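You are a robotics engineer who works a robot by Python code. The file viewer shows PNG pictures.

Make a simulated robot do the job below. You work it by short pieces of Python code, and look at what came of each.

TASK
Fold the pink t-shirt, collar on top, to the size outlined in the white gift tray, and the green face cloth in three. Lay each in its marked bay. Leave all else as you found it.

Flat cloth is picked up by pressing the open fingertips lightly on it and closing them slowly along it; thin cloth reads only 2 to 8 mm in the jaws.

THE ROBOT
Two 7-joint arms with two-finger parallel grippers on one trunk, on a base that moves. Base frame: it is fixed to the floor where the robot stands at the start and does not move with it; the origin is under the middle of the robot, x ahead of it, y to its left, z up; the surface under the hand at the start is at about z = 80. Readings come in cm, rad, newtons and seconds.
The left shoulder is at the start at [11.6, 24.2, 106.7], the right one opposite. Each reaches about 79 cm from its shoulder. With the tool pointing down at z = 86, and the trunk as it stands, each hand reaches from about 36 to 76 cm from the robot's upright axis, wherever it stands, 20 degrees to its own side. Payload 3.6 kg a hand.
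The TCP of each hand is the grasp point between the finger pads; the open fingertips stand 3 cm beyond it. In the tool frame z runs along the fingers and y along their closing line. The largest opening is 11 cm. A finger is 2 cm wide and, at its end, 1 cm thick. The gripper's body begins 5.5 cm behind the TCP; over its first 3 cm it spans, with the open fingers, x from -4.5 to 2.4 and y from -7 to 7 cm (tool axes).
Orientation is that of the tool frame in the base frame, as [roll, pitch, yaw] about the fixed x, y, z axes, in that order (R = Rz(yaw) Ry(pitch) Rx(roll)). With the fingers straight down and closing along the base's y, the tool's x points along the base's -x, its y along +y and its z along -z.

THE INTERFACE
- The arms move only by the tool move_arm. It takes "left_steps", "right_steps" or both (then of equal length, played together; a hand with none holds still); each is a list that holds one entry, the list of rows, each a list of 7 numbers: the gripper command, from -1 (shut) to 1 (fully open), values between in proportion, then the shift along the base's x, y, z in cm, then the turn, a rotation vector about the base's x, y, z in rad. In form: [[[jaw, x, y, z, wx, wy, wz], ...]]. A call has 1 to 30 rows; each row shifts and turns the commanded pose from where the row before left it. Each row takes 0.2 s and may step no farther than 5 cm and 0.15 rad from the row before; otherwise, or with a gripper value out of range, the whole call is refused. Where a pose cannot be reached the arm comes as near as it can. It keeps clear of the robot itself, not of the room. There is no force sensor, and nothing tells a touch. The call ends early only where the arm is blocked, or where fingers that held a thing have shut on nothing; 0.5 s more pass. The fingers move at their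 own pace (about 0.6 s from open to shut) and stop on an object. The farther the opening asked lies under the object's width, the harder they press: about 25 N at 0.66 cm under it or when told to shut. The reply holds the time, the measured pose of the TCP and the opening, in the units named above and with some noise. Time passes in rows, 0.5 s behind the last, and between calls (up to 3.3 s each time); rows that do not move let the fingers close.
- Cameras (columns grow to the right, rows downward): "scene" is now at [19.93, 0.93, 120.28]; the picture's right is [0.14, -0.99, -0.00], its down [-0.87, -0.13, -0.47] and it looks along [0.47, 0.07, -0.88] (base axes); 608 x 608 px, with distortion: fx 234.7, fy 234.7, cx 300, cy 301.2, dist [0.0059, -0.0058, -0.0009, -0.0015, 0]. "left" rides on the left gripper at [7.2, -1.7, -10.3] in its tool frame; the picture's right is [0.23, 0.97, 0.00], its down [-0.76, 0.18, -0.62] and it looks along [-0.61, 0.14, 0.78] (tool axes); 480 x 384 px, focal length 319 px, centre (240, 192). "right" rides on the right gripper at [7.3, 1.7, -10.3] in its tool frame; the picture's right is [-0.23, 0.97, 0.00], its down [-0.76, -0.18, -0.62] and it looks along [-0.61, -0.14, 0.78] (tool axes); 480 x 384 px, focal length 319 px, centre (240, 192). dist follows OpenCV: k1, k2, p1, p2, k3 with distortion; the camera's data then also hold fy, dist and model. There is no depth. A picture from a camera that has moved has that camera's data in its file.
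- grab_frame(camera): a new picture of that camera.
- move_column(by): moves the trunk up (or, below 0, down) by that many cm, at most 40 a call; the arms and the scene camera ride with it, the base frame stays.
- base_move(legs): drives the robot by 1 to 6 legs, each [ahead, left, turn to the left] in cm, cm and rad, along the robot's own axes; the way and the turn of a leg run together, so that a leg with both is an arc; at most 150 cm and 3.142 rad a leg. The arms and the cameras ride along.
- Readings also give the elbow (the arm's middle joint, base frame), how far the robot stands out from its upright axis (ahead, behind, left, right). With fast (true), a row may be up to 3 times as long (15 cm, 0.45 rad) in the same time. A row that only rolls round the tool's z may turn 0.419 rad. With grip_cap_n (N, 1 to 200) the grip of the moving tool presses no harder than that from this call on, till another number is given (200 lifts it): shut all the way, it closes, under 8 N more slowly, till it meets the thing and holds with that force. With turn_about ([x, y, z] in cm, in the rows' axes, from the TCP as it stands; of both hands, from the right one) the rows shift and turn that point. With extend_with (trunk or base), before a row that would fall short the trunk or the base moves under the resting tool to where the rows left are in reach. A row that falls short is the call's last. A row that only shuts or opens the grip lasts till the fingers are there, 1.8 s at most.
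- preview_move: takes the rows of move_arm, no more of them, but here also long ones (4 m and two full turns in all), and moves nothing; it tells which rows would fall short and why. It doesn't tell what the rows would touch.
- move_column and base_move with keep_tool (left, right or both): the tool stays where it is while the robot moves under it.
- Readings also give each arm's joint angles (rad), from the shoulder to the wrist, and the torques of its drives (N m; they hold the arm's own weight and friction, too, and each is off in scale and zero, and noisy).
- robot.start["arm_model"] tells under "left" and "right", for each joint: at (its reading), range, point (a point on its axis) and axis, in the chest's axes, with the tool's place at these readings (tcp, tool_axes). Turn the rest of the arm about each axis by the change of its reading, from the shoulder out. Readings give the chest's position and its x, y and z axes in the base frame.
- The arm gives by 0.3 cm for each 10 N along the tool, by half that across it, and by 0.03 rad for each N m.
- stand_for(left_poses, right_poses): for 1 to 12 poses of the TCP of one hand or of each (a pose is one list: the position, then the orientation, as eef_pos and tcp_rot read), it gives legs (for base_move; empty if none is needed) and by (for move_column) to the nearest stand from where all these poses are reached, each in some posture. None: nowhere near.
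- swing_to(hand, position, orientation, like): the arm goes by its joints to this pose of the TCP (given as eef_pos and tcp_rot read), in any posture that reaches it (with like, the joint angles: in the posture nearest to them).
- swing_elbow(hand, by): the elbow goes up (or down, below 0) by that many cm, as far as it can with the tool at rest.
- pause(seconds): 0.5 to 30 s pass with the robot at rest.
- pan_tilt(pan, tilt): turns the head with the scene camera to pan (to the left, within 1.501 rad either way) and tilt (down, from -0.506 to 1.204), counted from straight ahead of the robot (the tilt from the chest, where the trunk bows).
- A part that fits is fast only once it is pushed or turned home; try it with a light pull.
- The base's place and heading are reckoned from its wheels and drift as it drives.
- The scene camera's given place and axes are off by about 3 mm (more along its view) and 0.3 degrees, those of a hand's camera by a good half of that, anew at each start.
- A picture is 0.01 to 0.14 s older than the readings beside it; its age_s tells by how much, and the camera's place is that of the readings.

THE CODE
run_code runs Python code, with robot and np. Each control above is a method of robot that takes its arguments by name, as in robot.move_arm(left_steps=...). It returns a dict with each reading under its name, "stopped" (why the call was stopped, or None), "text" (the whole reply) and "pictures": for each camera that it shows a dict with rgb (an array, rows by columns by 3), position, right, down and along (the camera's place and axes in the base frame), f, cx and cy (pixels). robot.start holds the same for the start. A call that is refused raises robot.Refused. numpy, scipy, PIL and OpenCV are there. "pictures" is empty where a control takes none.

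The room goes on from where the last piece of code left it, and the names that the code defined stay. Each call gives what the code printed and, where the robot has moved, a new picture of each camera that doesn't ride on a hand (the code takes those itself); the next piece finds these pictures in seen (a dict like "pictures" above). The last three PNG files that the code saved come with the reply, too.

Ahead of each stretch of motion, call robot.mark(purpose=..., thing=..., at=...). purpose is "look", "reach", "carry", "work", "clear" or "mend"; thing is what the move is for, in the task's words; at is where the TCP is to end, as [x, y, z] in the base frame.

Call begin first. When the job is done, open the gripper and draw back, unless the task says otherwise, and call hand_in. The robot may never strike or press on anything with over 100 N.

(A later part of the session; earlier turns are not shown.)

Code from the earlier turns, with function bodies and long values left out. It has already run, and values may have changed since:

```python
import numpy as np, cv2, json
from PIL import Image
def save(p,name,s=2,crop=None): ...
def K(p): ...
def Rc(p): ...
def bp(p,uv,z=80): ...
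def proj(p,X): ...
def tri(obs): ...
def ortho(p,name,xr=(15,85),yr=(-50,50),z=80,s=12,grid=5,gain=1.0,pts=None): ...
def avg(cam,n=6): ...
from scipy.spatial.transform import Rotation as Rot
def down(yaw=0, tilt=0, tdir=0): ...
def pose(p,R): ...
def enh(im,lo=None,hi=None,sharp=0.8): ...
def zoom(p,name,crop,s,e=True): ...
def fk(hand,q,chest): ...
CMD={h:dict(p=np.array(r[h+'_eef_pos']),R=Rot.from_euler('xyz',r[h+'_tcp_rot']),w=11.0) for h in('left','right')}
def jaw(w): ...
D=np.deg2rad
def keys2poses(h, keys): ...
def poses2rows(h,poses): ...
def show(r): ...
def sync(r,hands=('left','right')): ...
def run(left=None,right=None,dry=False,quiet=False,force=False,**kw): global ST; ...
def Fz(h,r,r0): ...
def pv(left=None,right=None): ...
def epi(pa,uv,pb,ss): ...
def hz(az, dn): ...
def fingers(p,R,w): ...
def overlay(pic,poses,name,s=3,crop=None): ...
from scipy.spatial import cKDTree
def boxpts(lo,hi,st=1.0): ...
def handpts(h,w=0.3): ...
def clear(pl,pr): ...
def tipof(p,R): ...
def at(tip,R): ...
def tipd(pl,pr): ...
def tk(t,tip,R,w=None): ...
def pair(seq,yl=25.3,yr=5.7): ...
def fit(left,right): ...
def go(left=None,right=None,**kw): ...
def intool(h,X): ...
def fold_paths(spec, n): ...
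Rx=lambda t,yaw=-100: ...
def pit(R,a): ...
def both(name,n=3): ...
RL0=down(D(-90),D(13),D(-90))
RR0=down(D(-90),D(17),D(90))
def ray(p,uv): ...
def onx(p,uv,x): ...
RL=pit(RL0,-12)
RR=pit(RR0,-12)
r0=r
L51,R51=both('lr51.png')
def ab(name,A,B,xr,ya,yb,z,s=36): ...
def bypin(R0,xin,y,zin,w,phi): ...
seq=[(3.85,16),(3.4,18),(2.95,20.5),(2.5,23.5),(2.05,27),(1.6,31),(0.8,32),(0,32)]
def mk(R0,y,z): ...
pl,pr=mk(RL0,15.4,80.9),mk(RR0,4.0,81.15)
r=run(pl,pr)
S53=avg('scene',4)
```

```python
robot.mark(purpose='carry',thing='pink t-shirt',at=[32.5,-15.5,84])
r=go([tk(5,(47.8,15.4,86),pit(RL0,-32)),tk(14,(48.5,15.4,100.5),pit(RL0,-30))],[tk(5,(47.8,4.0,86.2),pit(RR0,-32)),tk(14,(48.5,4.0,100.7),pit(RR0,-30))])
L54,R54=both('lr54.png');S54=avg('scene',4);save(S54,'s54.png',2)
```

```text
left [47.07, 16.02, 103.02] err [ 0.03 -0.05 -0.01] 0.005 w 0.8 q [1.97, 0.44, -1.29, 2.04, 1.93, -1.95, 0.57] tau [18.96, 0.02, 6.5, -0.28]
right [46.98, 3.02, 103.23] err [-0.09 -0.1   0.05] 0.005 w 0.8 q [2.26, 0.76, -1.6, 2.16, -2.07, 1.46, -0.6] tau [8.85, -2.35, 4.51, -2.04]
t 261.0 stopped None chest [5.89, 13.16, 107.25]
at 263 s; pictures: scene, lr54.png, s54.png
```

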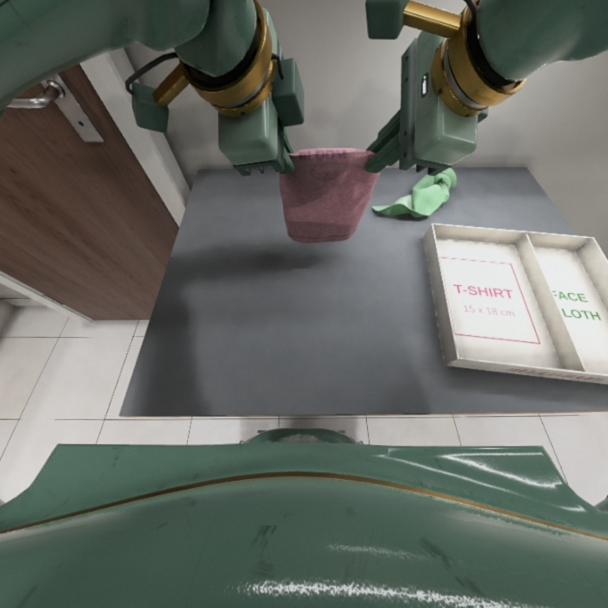

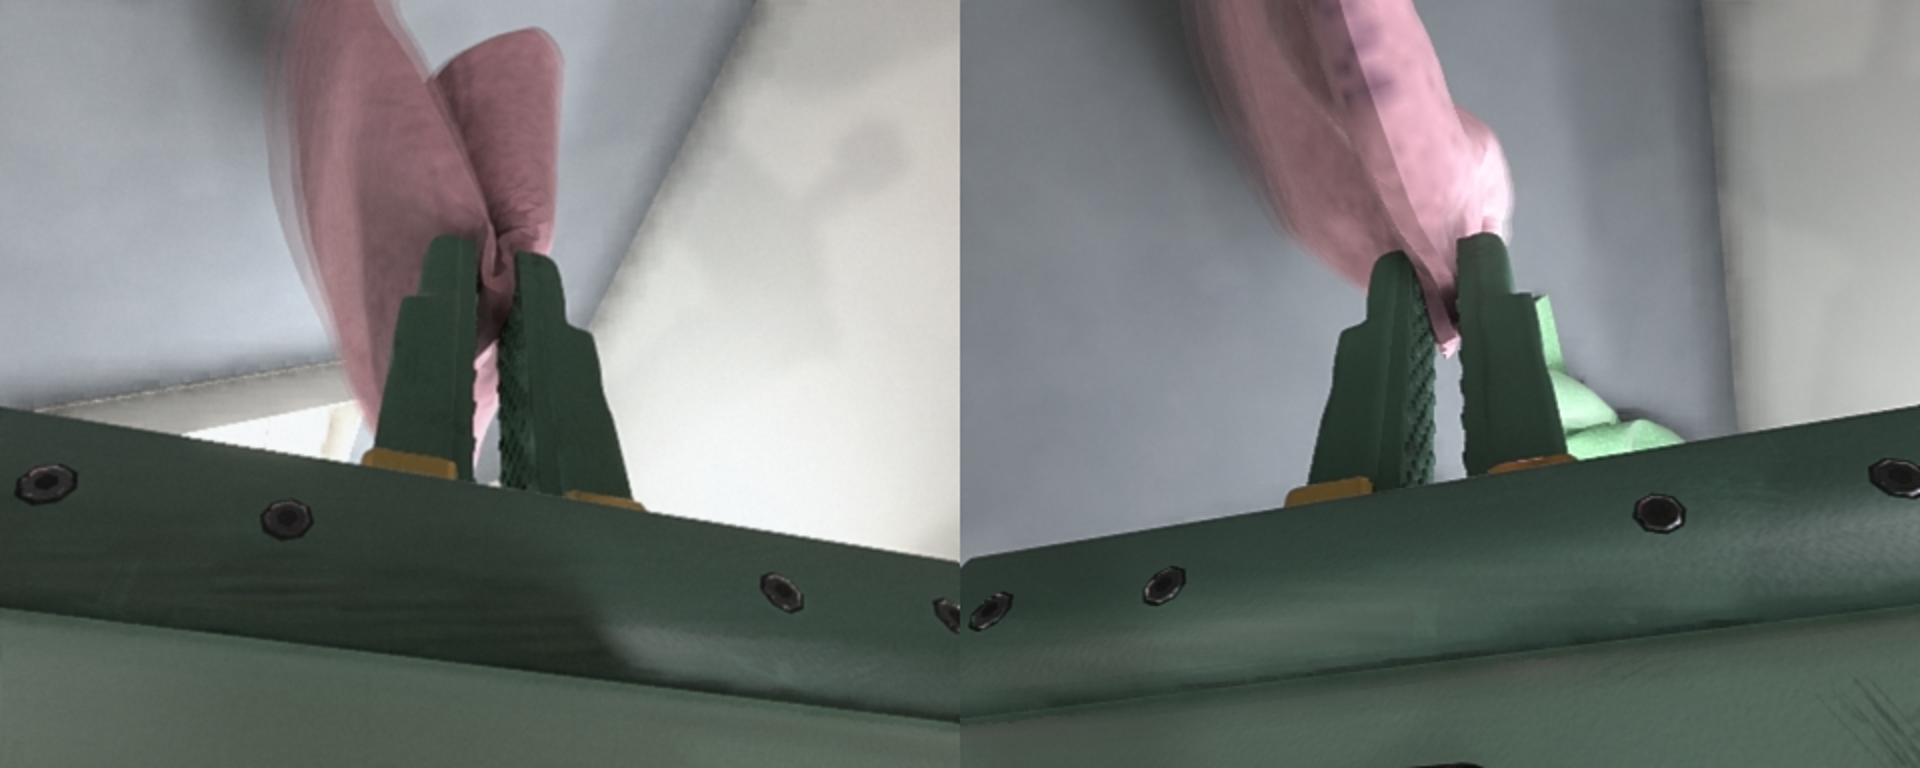

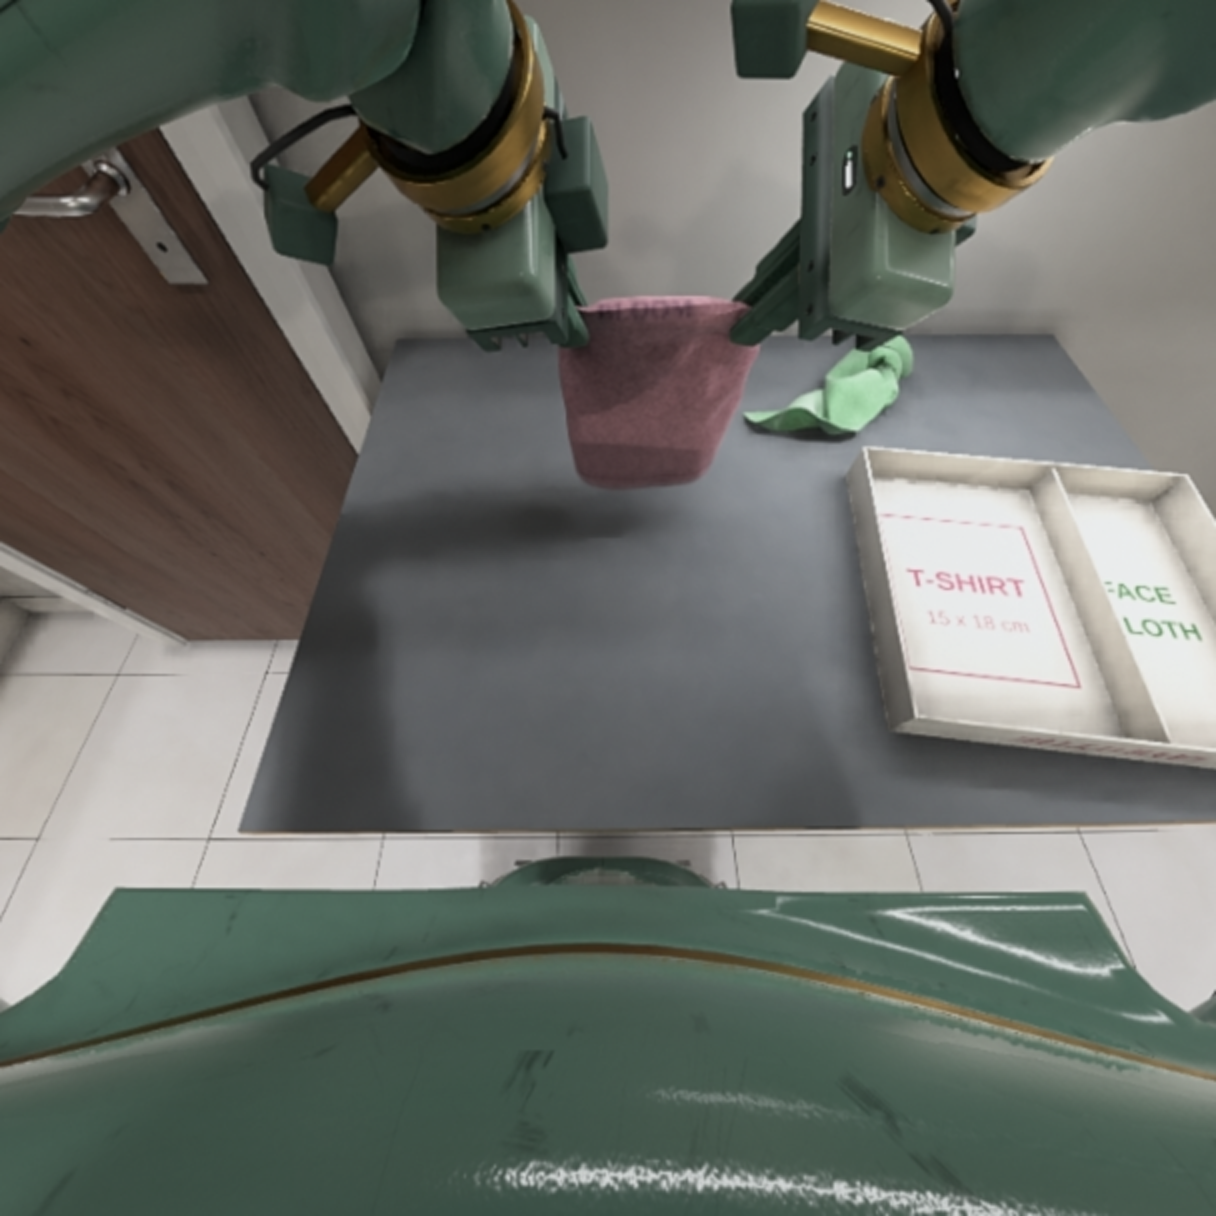

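```python
S55=robot.grab_frame(camera='scene')['pictures']['scene']
zoom(S55,'z55.png',(260,130,400,270),6)
for x in (47,48.5,50): print([onx(S55,uv,x).round(1).tolist() for uv in [(295,241),(320,243),(348,240)]])
save(robot.grab_frame(camera='left')['pictures']['left'],'l55.png',2)
```

```text
[[47.0, 14.2, 86.6], [47.0, 9.4, 86.1], [47.0, 4.2, 86.9]]
[[48.5, 14.2, 84.9], [48.5, 9.2, 84.4], [48.5, 3.8, 85.3]]
[[50.0, 14.3, 83.3], [50.0, 9.0, 82.7], [50.0, 3.3, 83.6]]
at 263 s; pictures: z55.png, l55.png
```

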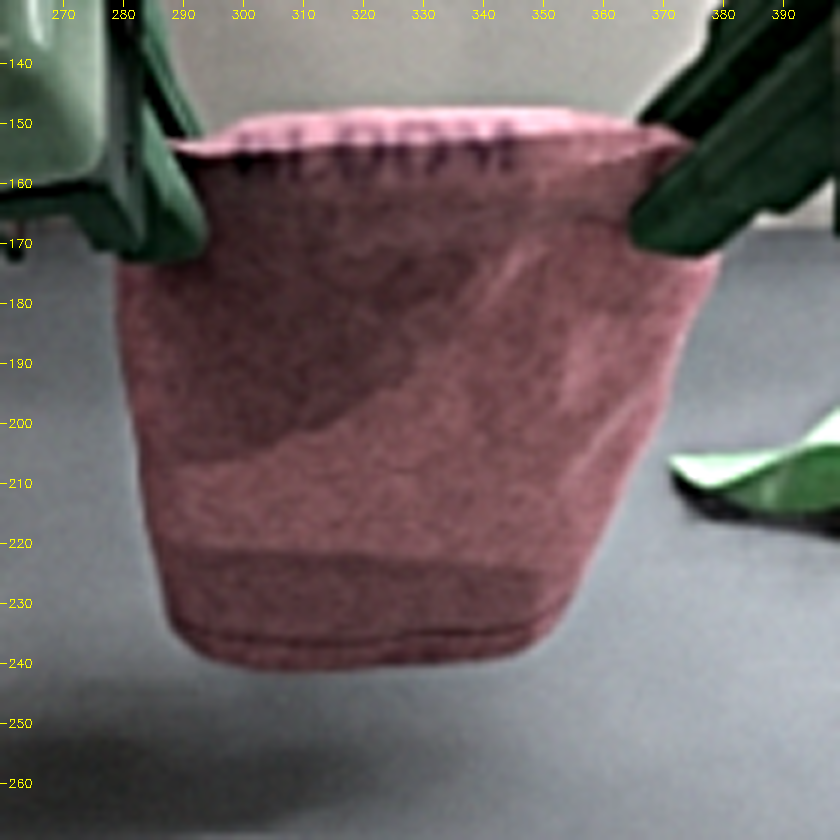

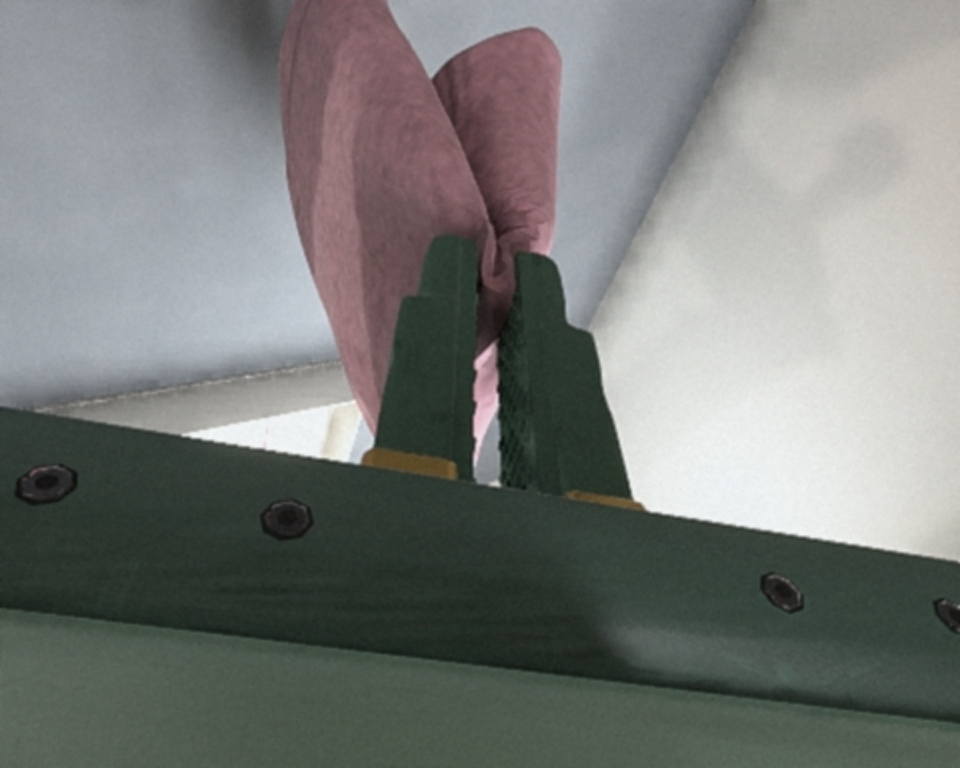

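```python
r=go([tk(5,(49.5,12.9,103.5),pit(RL0,-30))],[tk(5,(49.5,1.5,103.7),pit(RR0,-30))],quiet=True)
r=robot.base_move(legs=[[-6.6,-25.0,-0.105]]);sync(r);ST=r
print(r['stopped'],r['robot x, y, heading']);show(r)
S56=avg('scene',4);save(S56,'s56.png',2);ortho(S56,'o56.png',(20,60),(-50,-5),80.3,22,2)
L56,R56=both('lr56.png',1)
```

```text
None [-12.06, -11.0, -0.101]
left [40.15, -15.74, 106.02] err [0. 0. 0.] 0.0 w 0.76 q [2.04, 0.35, -1.28, 1.9, 2.0, -1.96, 0.55] tau [19.84, 0.46, 6.29, -0.46]
right [38.78, -28.66, 106.24] err [0. 0. 0.] 0.0 w 0.8 q [2.31, 0.82, -1.58, 2.09, -1.98, 1.5, -0.74] tau [8.76, -2.42, 4.5, -2.2]
t 266.7 stopped None chest [-1.88, -11.94, 107.27]
at 268 s; pictures: scene, s56.png, o56.png, lr56.png
```

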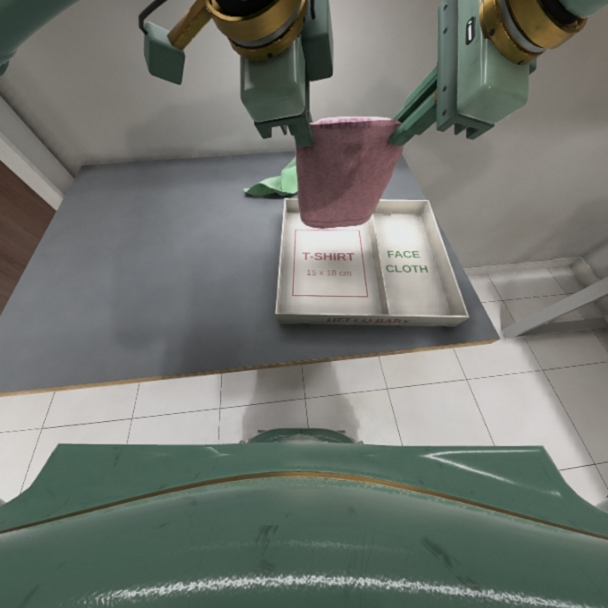

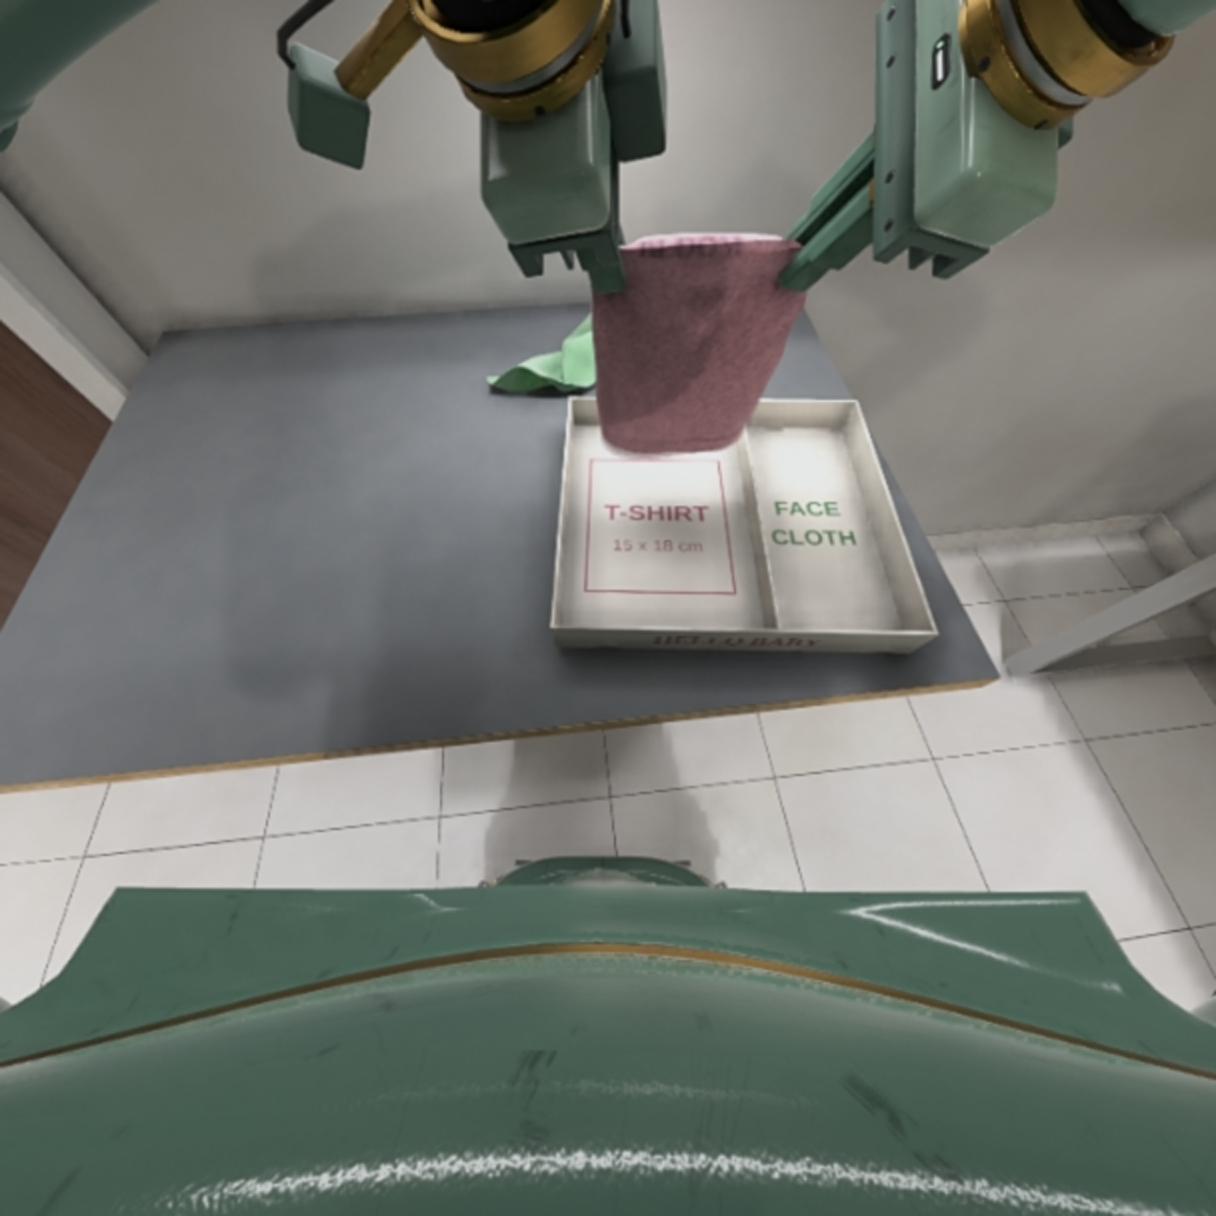

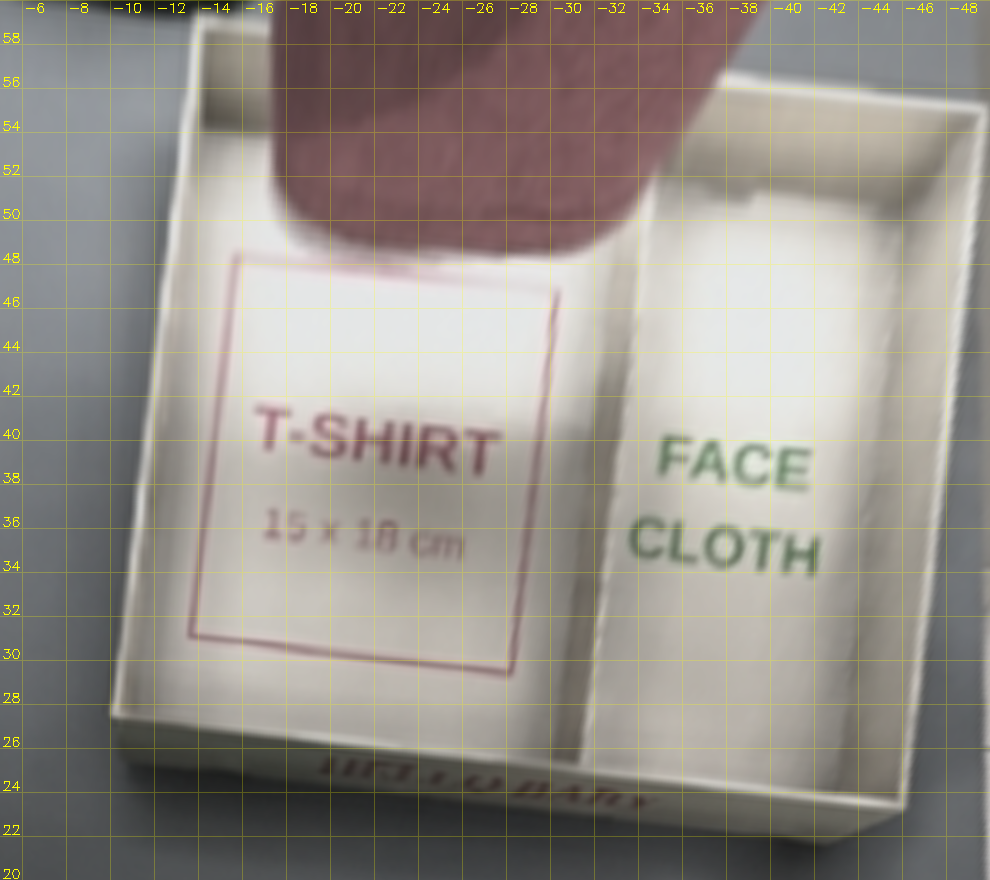

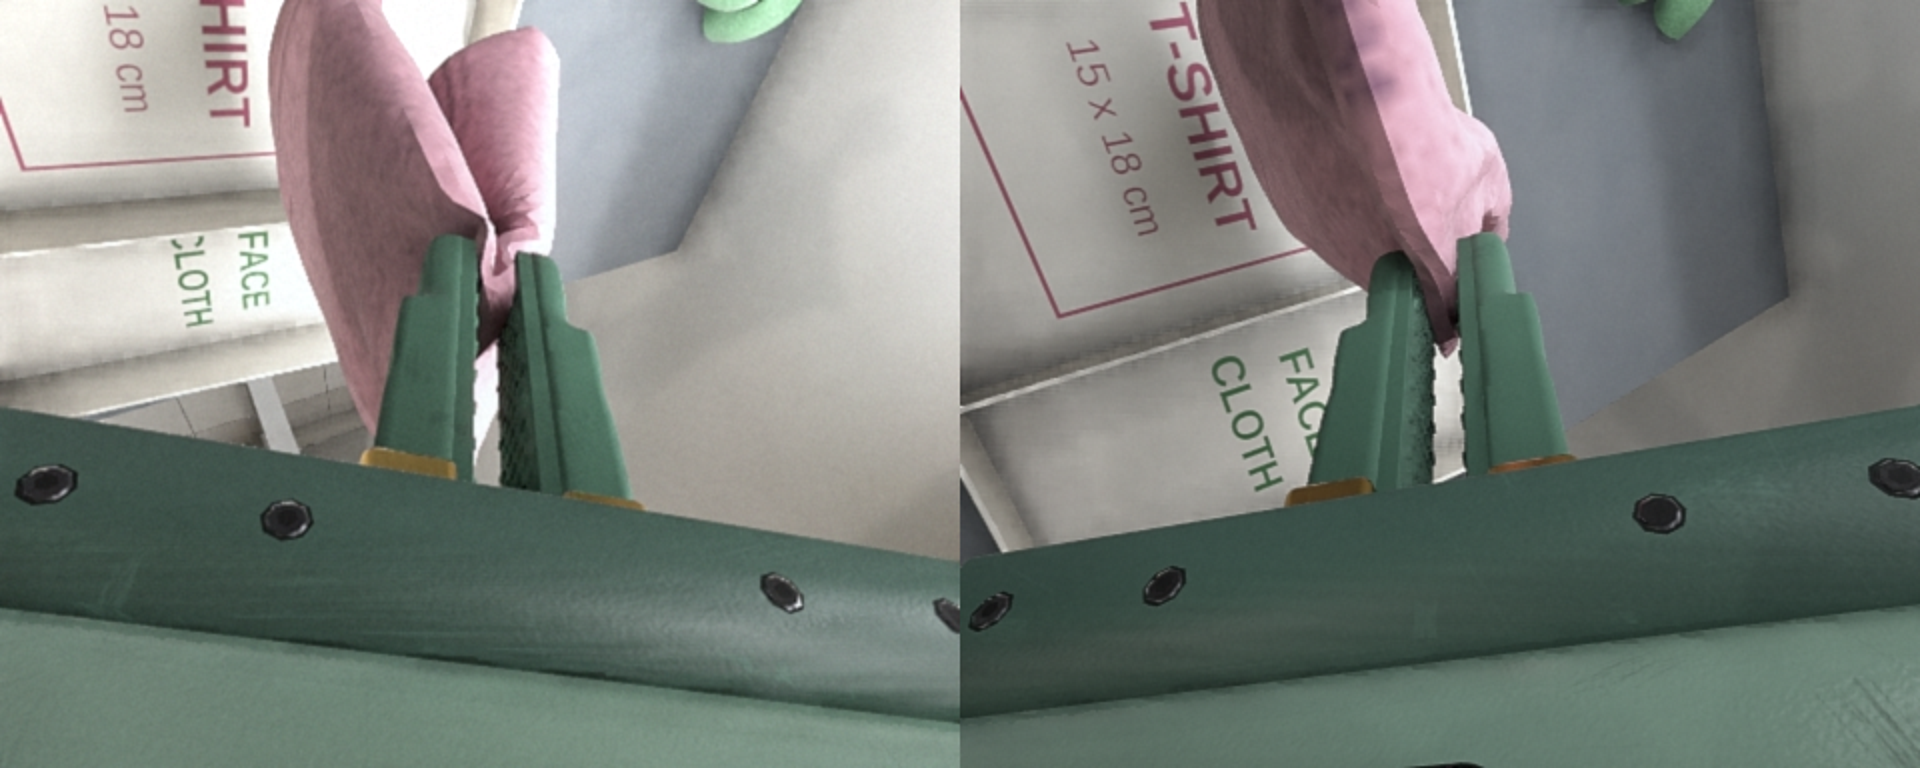

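```python
print('near-right corner L',bp(L56,(12,85),80.3).round(2),'R',bp(R56,(49.5,158.5),80.3).round(2),'S',(29.4,-28.2))
print('tri',tri([(L56,(12,85)),(R56,(49.5,158.5))]))
TA=D(-6.6);TC=np.array([38.9,-21.95,0]);TR=Rot.from_euler('z',TA)
def T2W(u,v,z): return TC+TR.apply([u,v,0])+[0,0,z]
def W2T(p): return TR.inv().apply(np.array(p)-TC)
for h in('left','right'): print(h,W2T(tipof(CMD[h]['p'],CMD[h]['R'])).round(2))
for z in (89,91,93): print(z,'collar half corner',W2T(bp(L56,(272,16),z)).round(1),'hem',W2T(bp(L56,(160,0),z)).round(1),W2T(bp(R56,(268,85),z)).round(1),W2T(bp(S56,(336,226),z)).round(1))
for nm,uv in dict(FL=(285,200),FR=(428,201),NR=(467,317),NL=(276,314.5),DN=(389,314)).items(): print(nm,W2T(bp(S56,uv,85)).round(1))
```

```text
near-right corner L [ 29.83 -27.79  80.3 ] R [ 29.58 -28.04  80.3 ] S (29.4, -28.2)
tri (array([ 29.64034848, -28.08855385,  79.86498537]), [0.12, 0.12])
left [  1.99   5.67 103.48]
right [  2.07  -5.77 103.76]
89 collar half corner [12.9  4.5 89. ] hem [ 2.9  5.4 89. ] [12.7 -4.7 89. ] [ 0.9 -0.6 89. ]
91 collar half corner [11.3  5.5 91. ] hem [ 2.2  6.2 91. ] [11.6 -4.6 91. ] [-1.1 -0.2 91. ]
93 collar half corner [ 9.8  6.4 93. ] hem [ 1.5  7.1 93. ] [10.4 -4.5 93. ] [-3.2  0.2 93. ]
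FL [12.7  9.5 85. ]
FR [ 13.  -22.1  85. ]
NR [-15.1 -21.9  85. ]
NL [-15.2   9.7  85. ]
DN [-14.7  -9.1  85. ]
at 268 s; pictures: none, as the robot has not moved
```

```python
TC=np.array([39.15,-21.7,0])
def pair(keys,vl=5.7,vr=-5.7,dz=0.22):
    kl=[];kr=[]
    for k in keys:
        t,u,z,ph=k[:4];w=k[4] if len(k)>4 else None
        kl.append(tk(t,T2W(u,vl,z),TR*pit(RL0,ph),w));kr.append(tk(t,T2W(u,vr,z+dz),TR*pit(RR0,ph),w))
    return kl,kr
def traypts():
    P=[]
    for z in np.arange(80,85.1,.5):
        for u in np.arange(-15.2,13.1,.4):
            for v in(9.6,-9.3,-22): P.append(T2W(u,v,z))
        for v in np.arange(-22,9.7,.4):
            for u in(-15.2,13): P.append(T2W(u,v,z))
    return cKDTree(P)
TP=traypts()
def tclear(h,ps): return np.round([TP.query(p[1].apply(handpts(h,max(p[2],.8)))+p[0])[0].min() for p in ps],1)
full=[(5,7.5,99.5,-38),(8,8.8,96.3,-42),(11,6,93.8,-42),(14,2,91.2,-40),(17,-2,87.6,-33),(20,-4.6,84.6,-24),(23,-5.6,82.2,-16),(27,-7,82.2,-12,2.8),(31,-10.3,83,-6)]
pl,pr=fit(*pair(full));print(tclear('left',pl),tclear('right',pr),pv(*pair(full)))
r=go(*pair([(5,7.3,99.7,-38),(9,8.8,96.3,-42)]))
S57=avg('scene',2);zoom(S57,'z57.png',(260,130,420,330),5);L57,R57=both('lr57.png',1)
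```

```text
[17.4 16.6 15.6 14.5 13.5 12.4 11.3 10.3  9.4  8.7  7.9  7.2  6.4  5.6
  4.7  3.9  3.2  3.   2.7  2.5  2.3  2.1  2.1  2.1  2.1  2.1  2.1  2.1
  2.2  2.1  1.8] [17.4 16.7 15.7 14.6 13.6 12.5 11.4 10.4  9.5  8.7  8.   7.2  6.5  5.6
  4.7  3.8  3.1  2.7  2.4  2.1  1.9  1.6  1.5  1.6  1.5  1.6  1.5  1.6
  1.7  1.8  1.8] every row is in reach
left [46.69, -16.21, 98.48] err [ 0.01 -0.06  0.01] 0.002 w 0.76 q [1.77, 0.37, -1.31, 1.89, 1.45, -1.79, 0.34] tau [20.37, -0.24, 6.86, 0.88]
right [45.21, -29.05, 98.62] err [-0.02 -0.03 -0.03] 0.005 w 0.8 q [2.09, 0.8, -1.68, 2.08, -2.38, 1.26, -0.57] tau [9.79, -1.75, 5.14, -1.05]
t 270.8 stopped None chest [-1.9, -11.96, 107.27]
at 272 s; pictures: scene, z57.png, lr57.png
```

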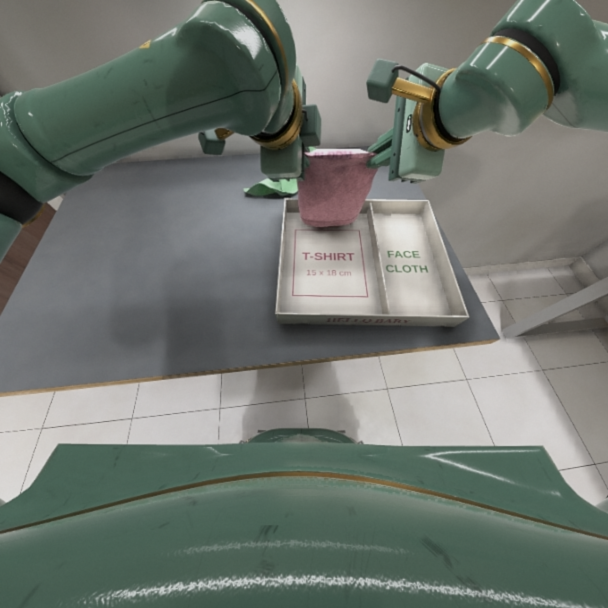

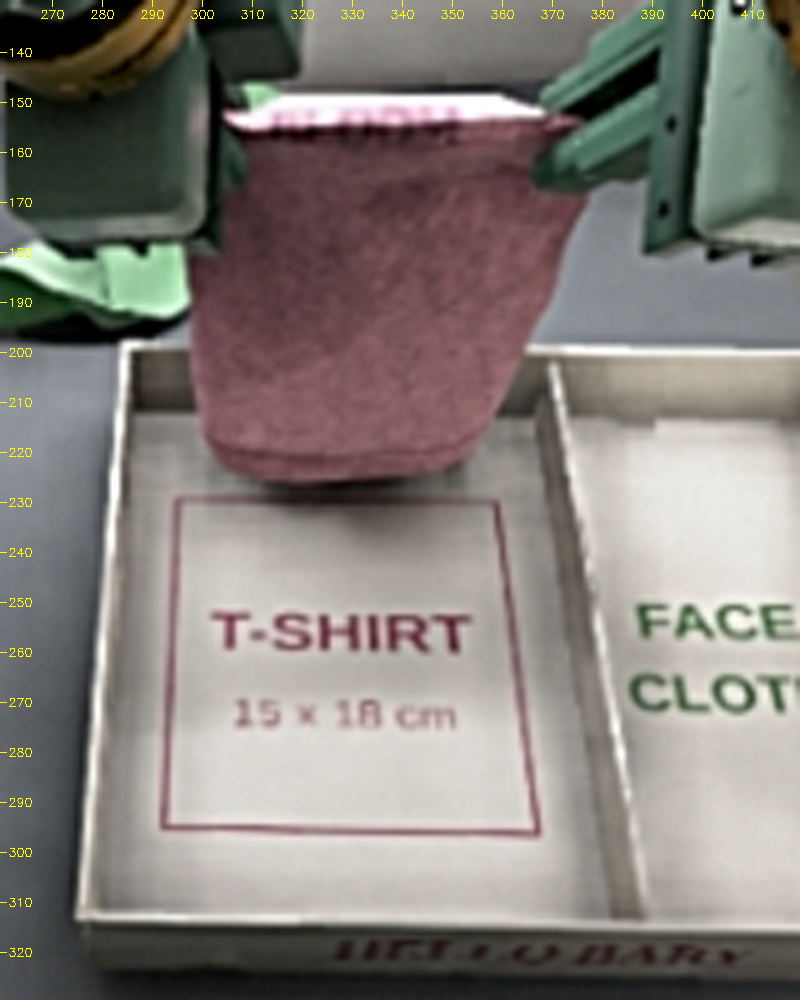

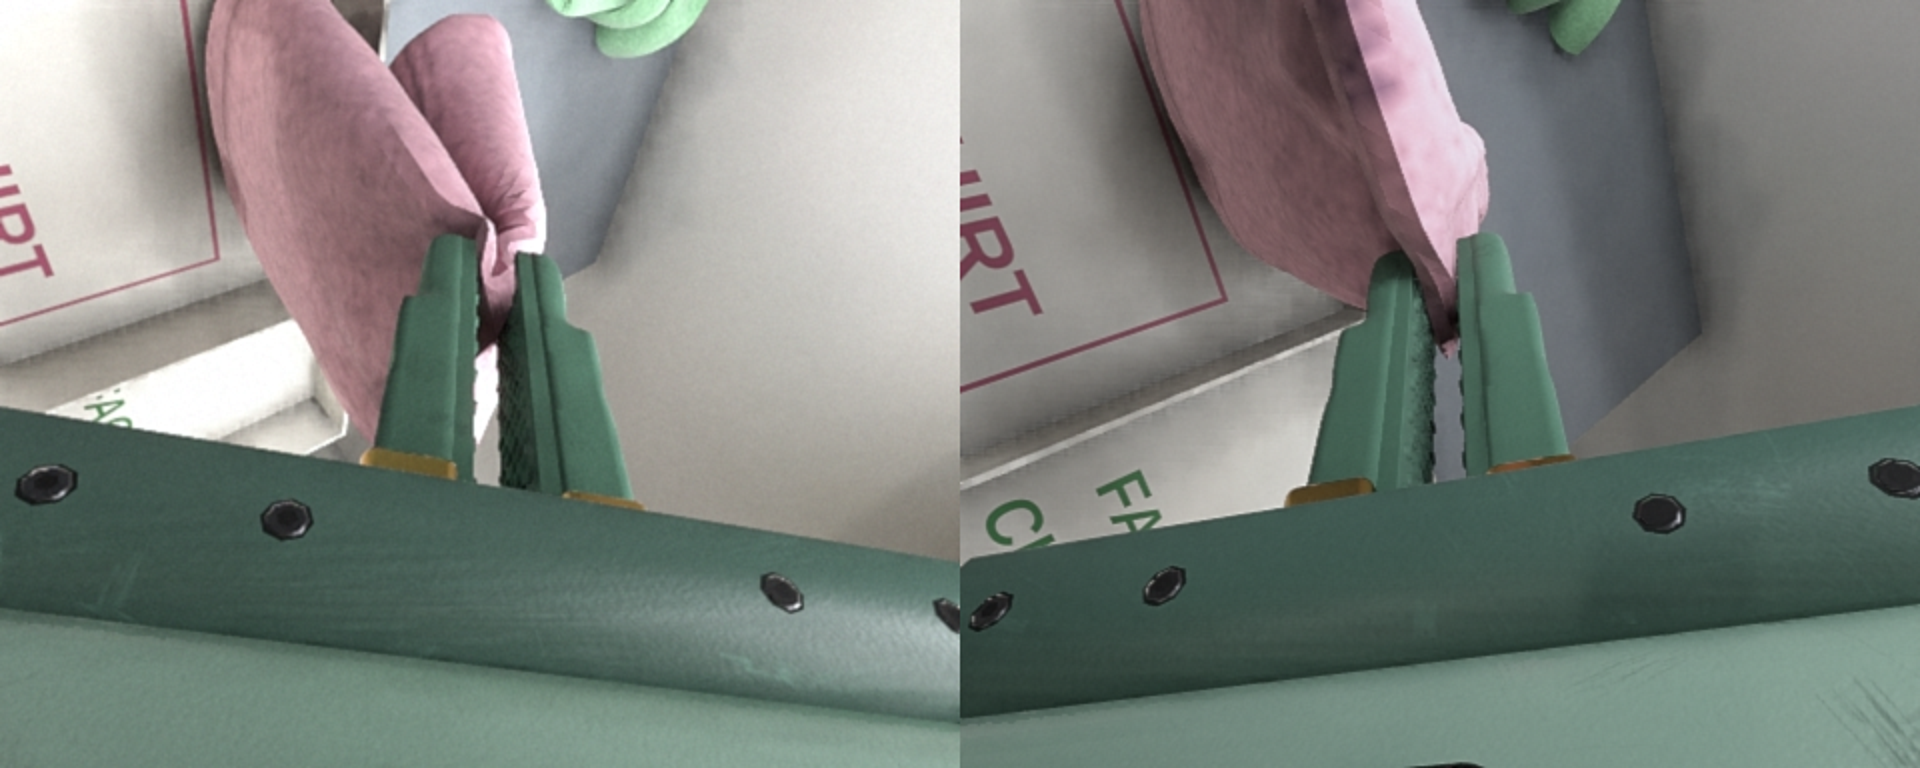

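```python
r=go(*pair([(2,8.6,95.2,-42),(5,6,94.0,-42),(9,2,91.5,-41),(13,-2.2,87.5,-35)]))
S58=avg('scene',2);zoom(S58,'z58.png',(260,150,420,330),5);L58,R58=both('lr58.png',1)
```

```text
left [35.96, -14.89, 89.92] err [-0.07  0.03  0.03] 0.003 w 0.76 q [1.66, 0.4, -1.46, 2.23, 1.45, -1.93, 0.73] tau [18.0, 0.02, 6.17, 1.28]
right [34.5, -27.82, 90.07] err [-0.07 -0.03 -0.  ] 0.003 w 0.8 q [1.98, 0.87, -1.79, 2.44, -2.63, 1.37, -0.29] tau [8.47, -0.6, 4.38, -0.27]
t 275.1 stopped None chest [-1.89, -11.96, 107.26]
at 275 s; pictures: scene, z58.png, lr58.png
```

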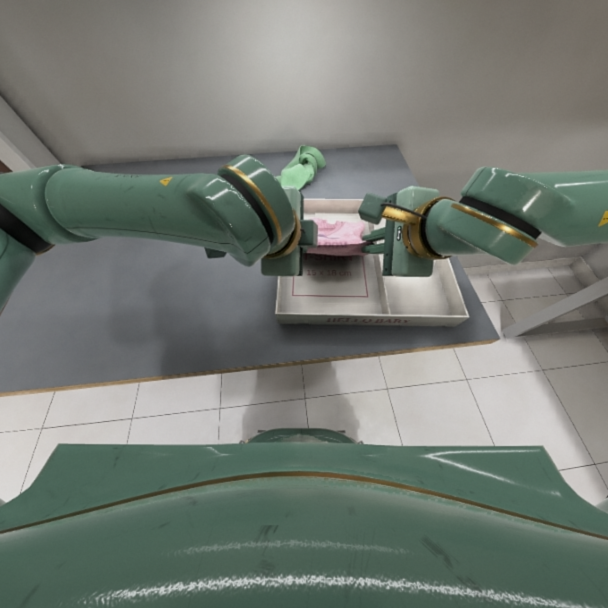

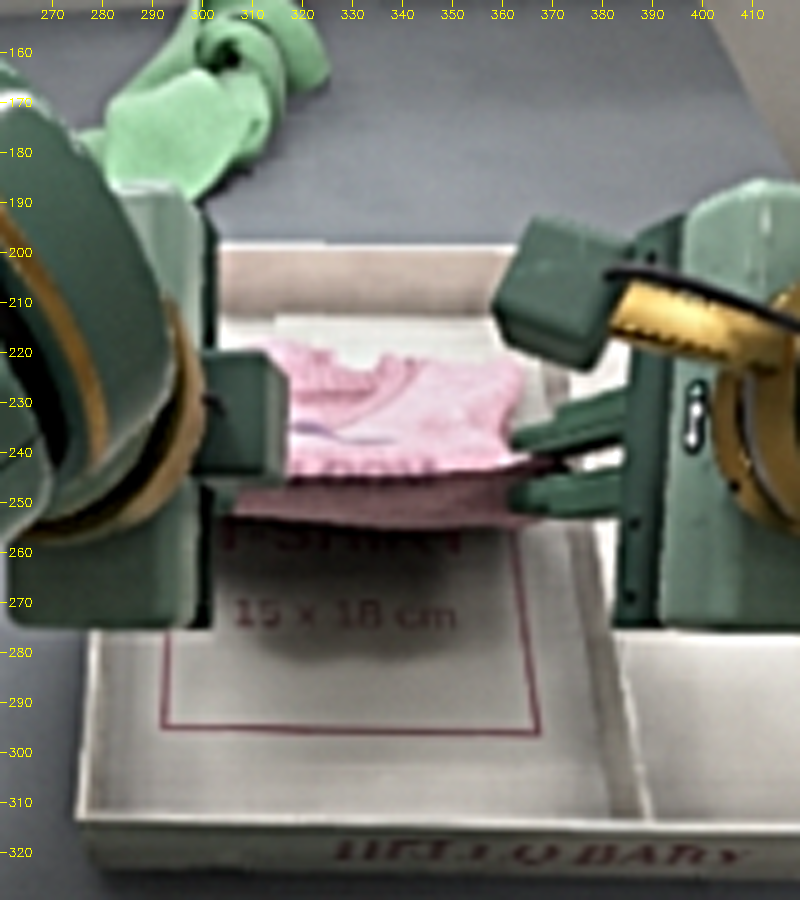

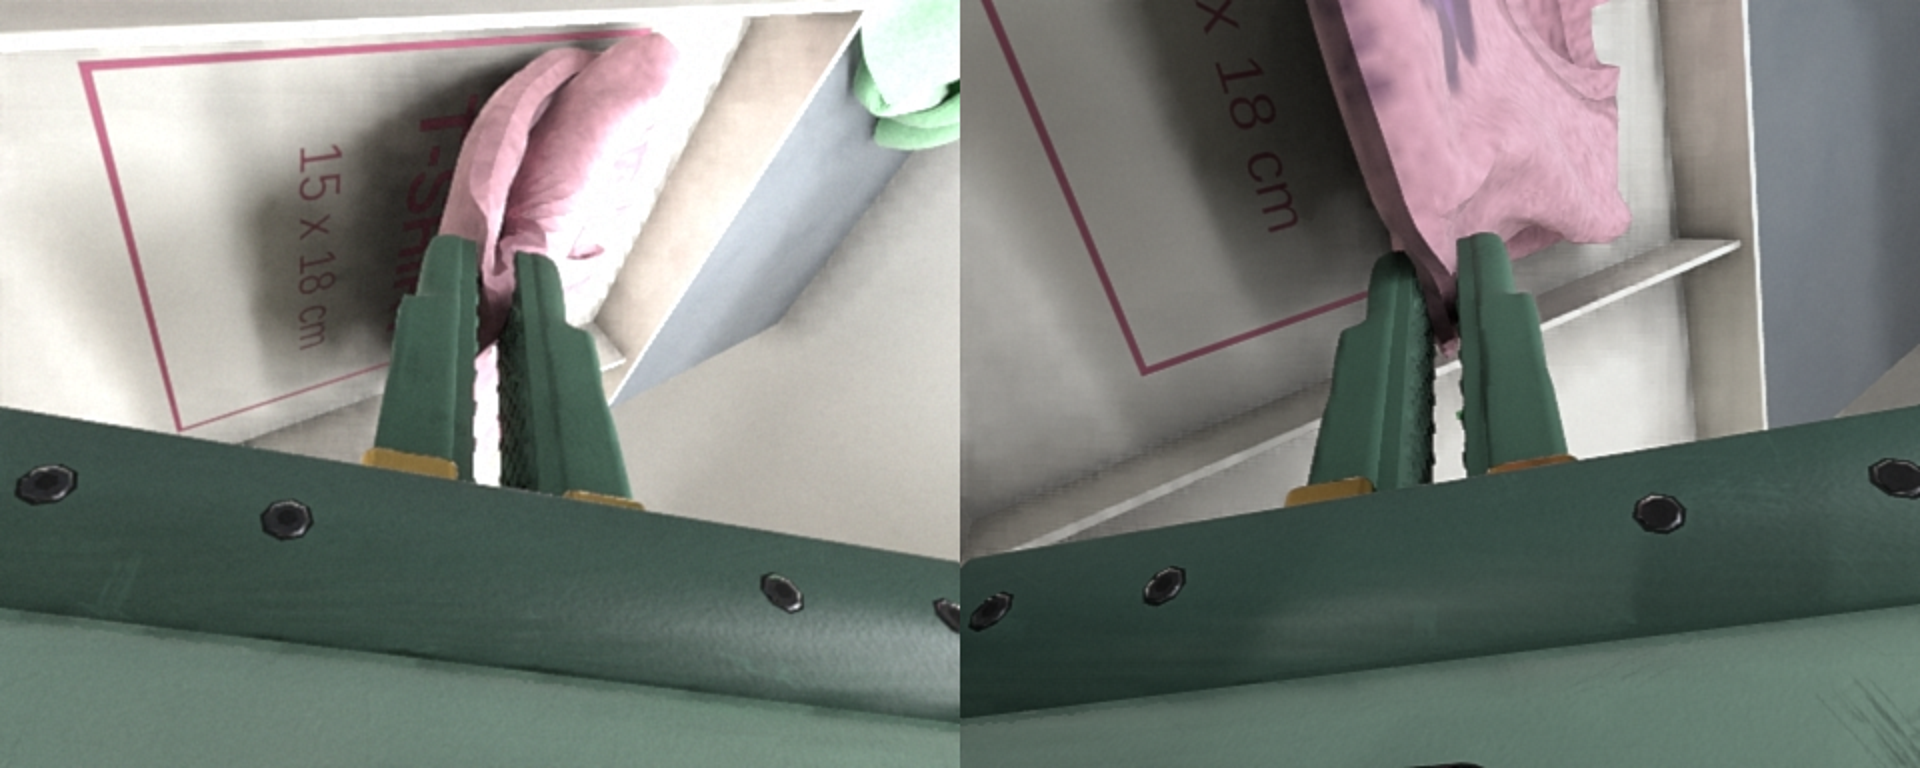

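```python
r=go(*pair([(4,-4.7,84.5,-25),(8,-6.0,82.1,-16)]))
S59=avg('scene',2);zoom(S59,'z59.png',(260,170,420,330),6);L59,R59=both('lr59.png',2)
```

```text
left [33.1, -14.56, 84.95] err [-0.02  0.03  0.04] 0.006 w 0.76 q [1.58, 0.41, -1.45, 2.13, 1.65, -1.82, 0.63] tau [17.51, -0.05, 6.37, 1.84]
right [31.62, -27.51, 85.12] err [-0.03 -0.06  0.04] 0.004 w 0.8 q [1.89, 0.85, -1.78, 2.34, -2.32, 1.32, -0.39] tau [7.8, -1.02, 3.93, 0.66]
t 277.1 stopped None chest [-1.9, -11.96, 107.26]
at 278 s; pictures: scene, z59.png, lr59.png
```

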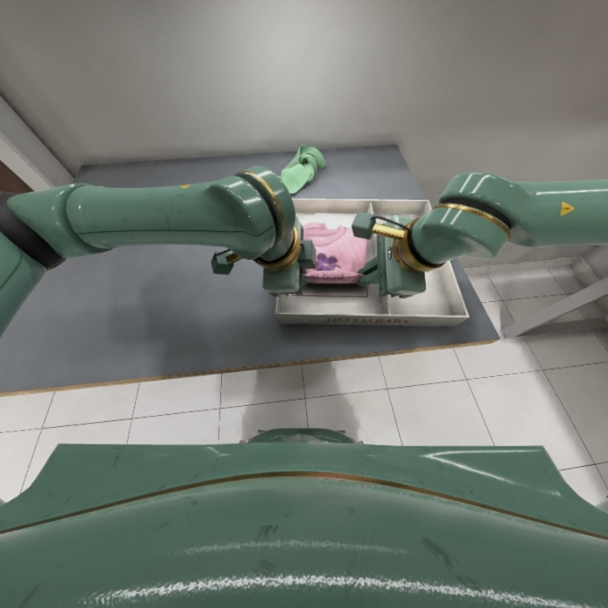

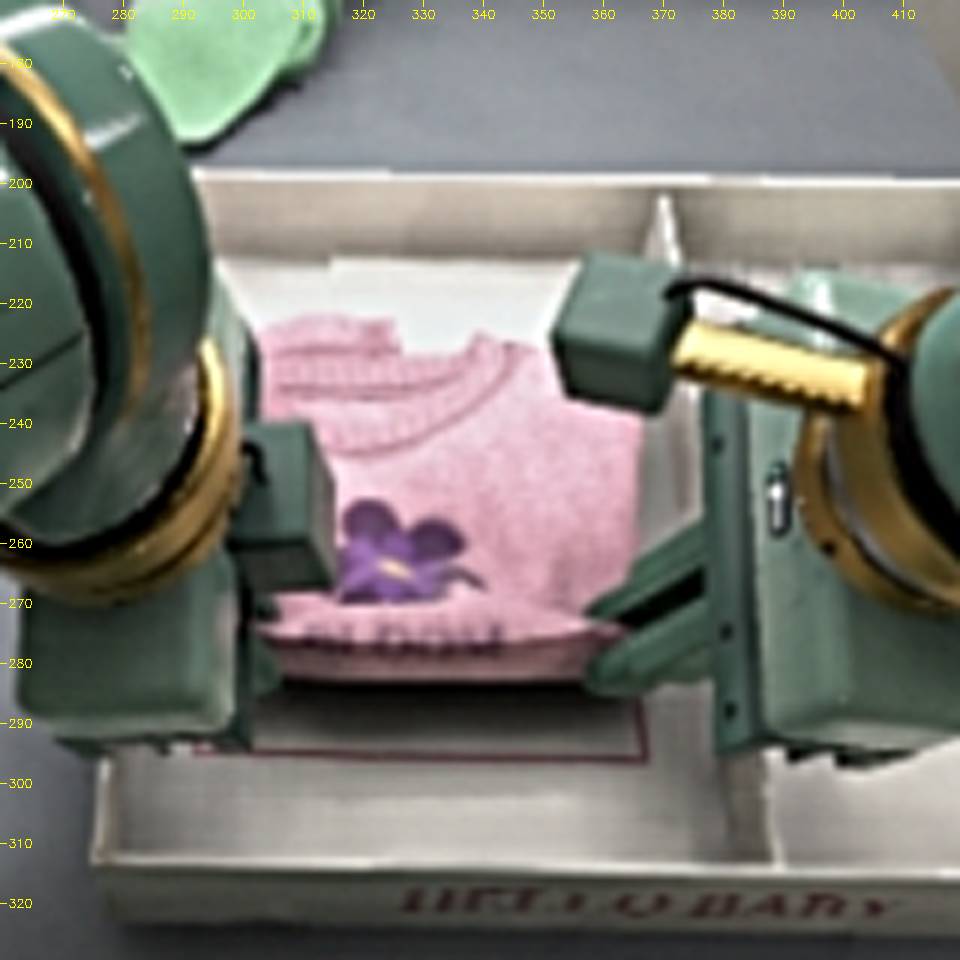

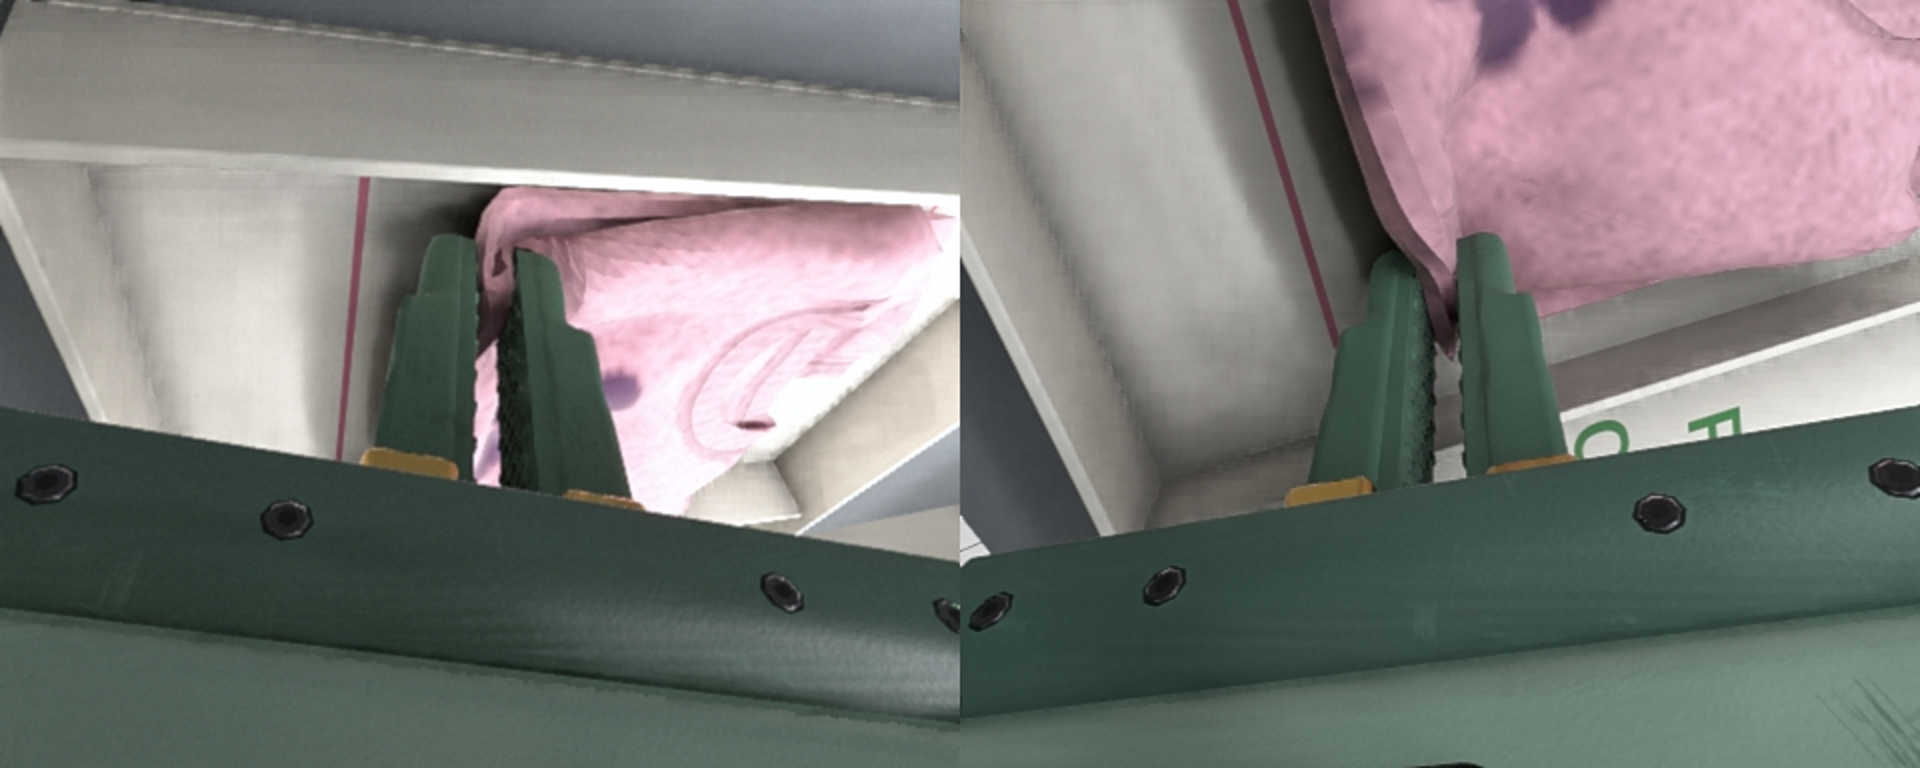

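```python
robot.mark(purpose='clear',thing='pink t-shirt',at=T2W(-9,5.7,92).tolist())
CMD['left']['w']=CMD['right']['w']=0.0
keys=[(1,-6.05,82.0,-15.5,0.8),(5,-7.3,81.8,-13,3.2),(9,-9.8,82.9,-7,2.6)]
pl,pr=fit(*pair(keys));print(tclear('left',pl),tclear('right',pr))
r=run(pl,pr)
S60=avg('scene',2);zoom(S60,'z60.png',(260,170,420,330),6);L60,R60=both('lr60.png',2)
```

```text
[2.  2.  1.9 1.9 1.9 2.  2.1 2.2 2.3] [1.5 1.4 1.4 1.4 1.3 1.5 1.6 1.7 1.8]
left [29.7, -14.2, 85.78] err [-0.09  0.   -0.02] 0.001 w 2.6 q [1.62, 0.41, -1.45, 2.16, 1.84, -1.81, 0.69] tau [17.55, 0.66, 6.16, 1.44]
right [28.3, -27.09, 85.99] err [-0.01 -0.02  0.02] 0.003 w 2.6 q [1.92, 0.86, -1.76, 2.36, -2.13, 1.35, -0.41] tau [7.86, -1.22, 4.23, 0.12]
t 280.7 stopped None chest [-1.92, -11.95, 107.32]
at 281 s; pictures: scene, z60.png, lr60.png
```

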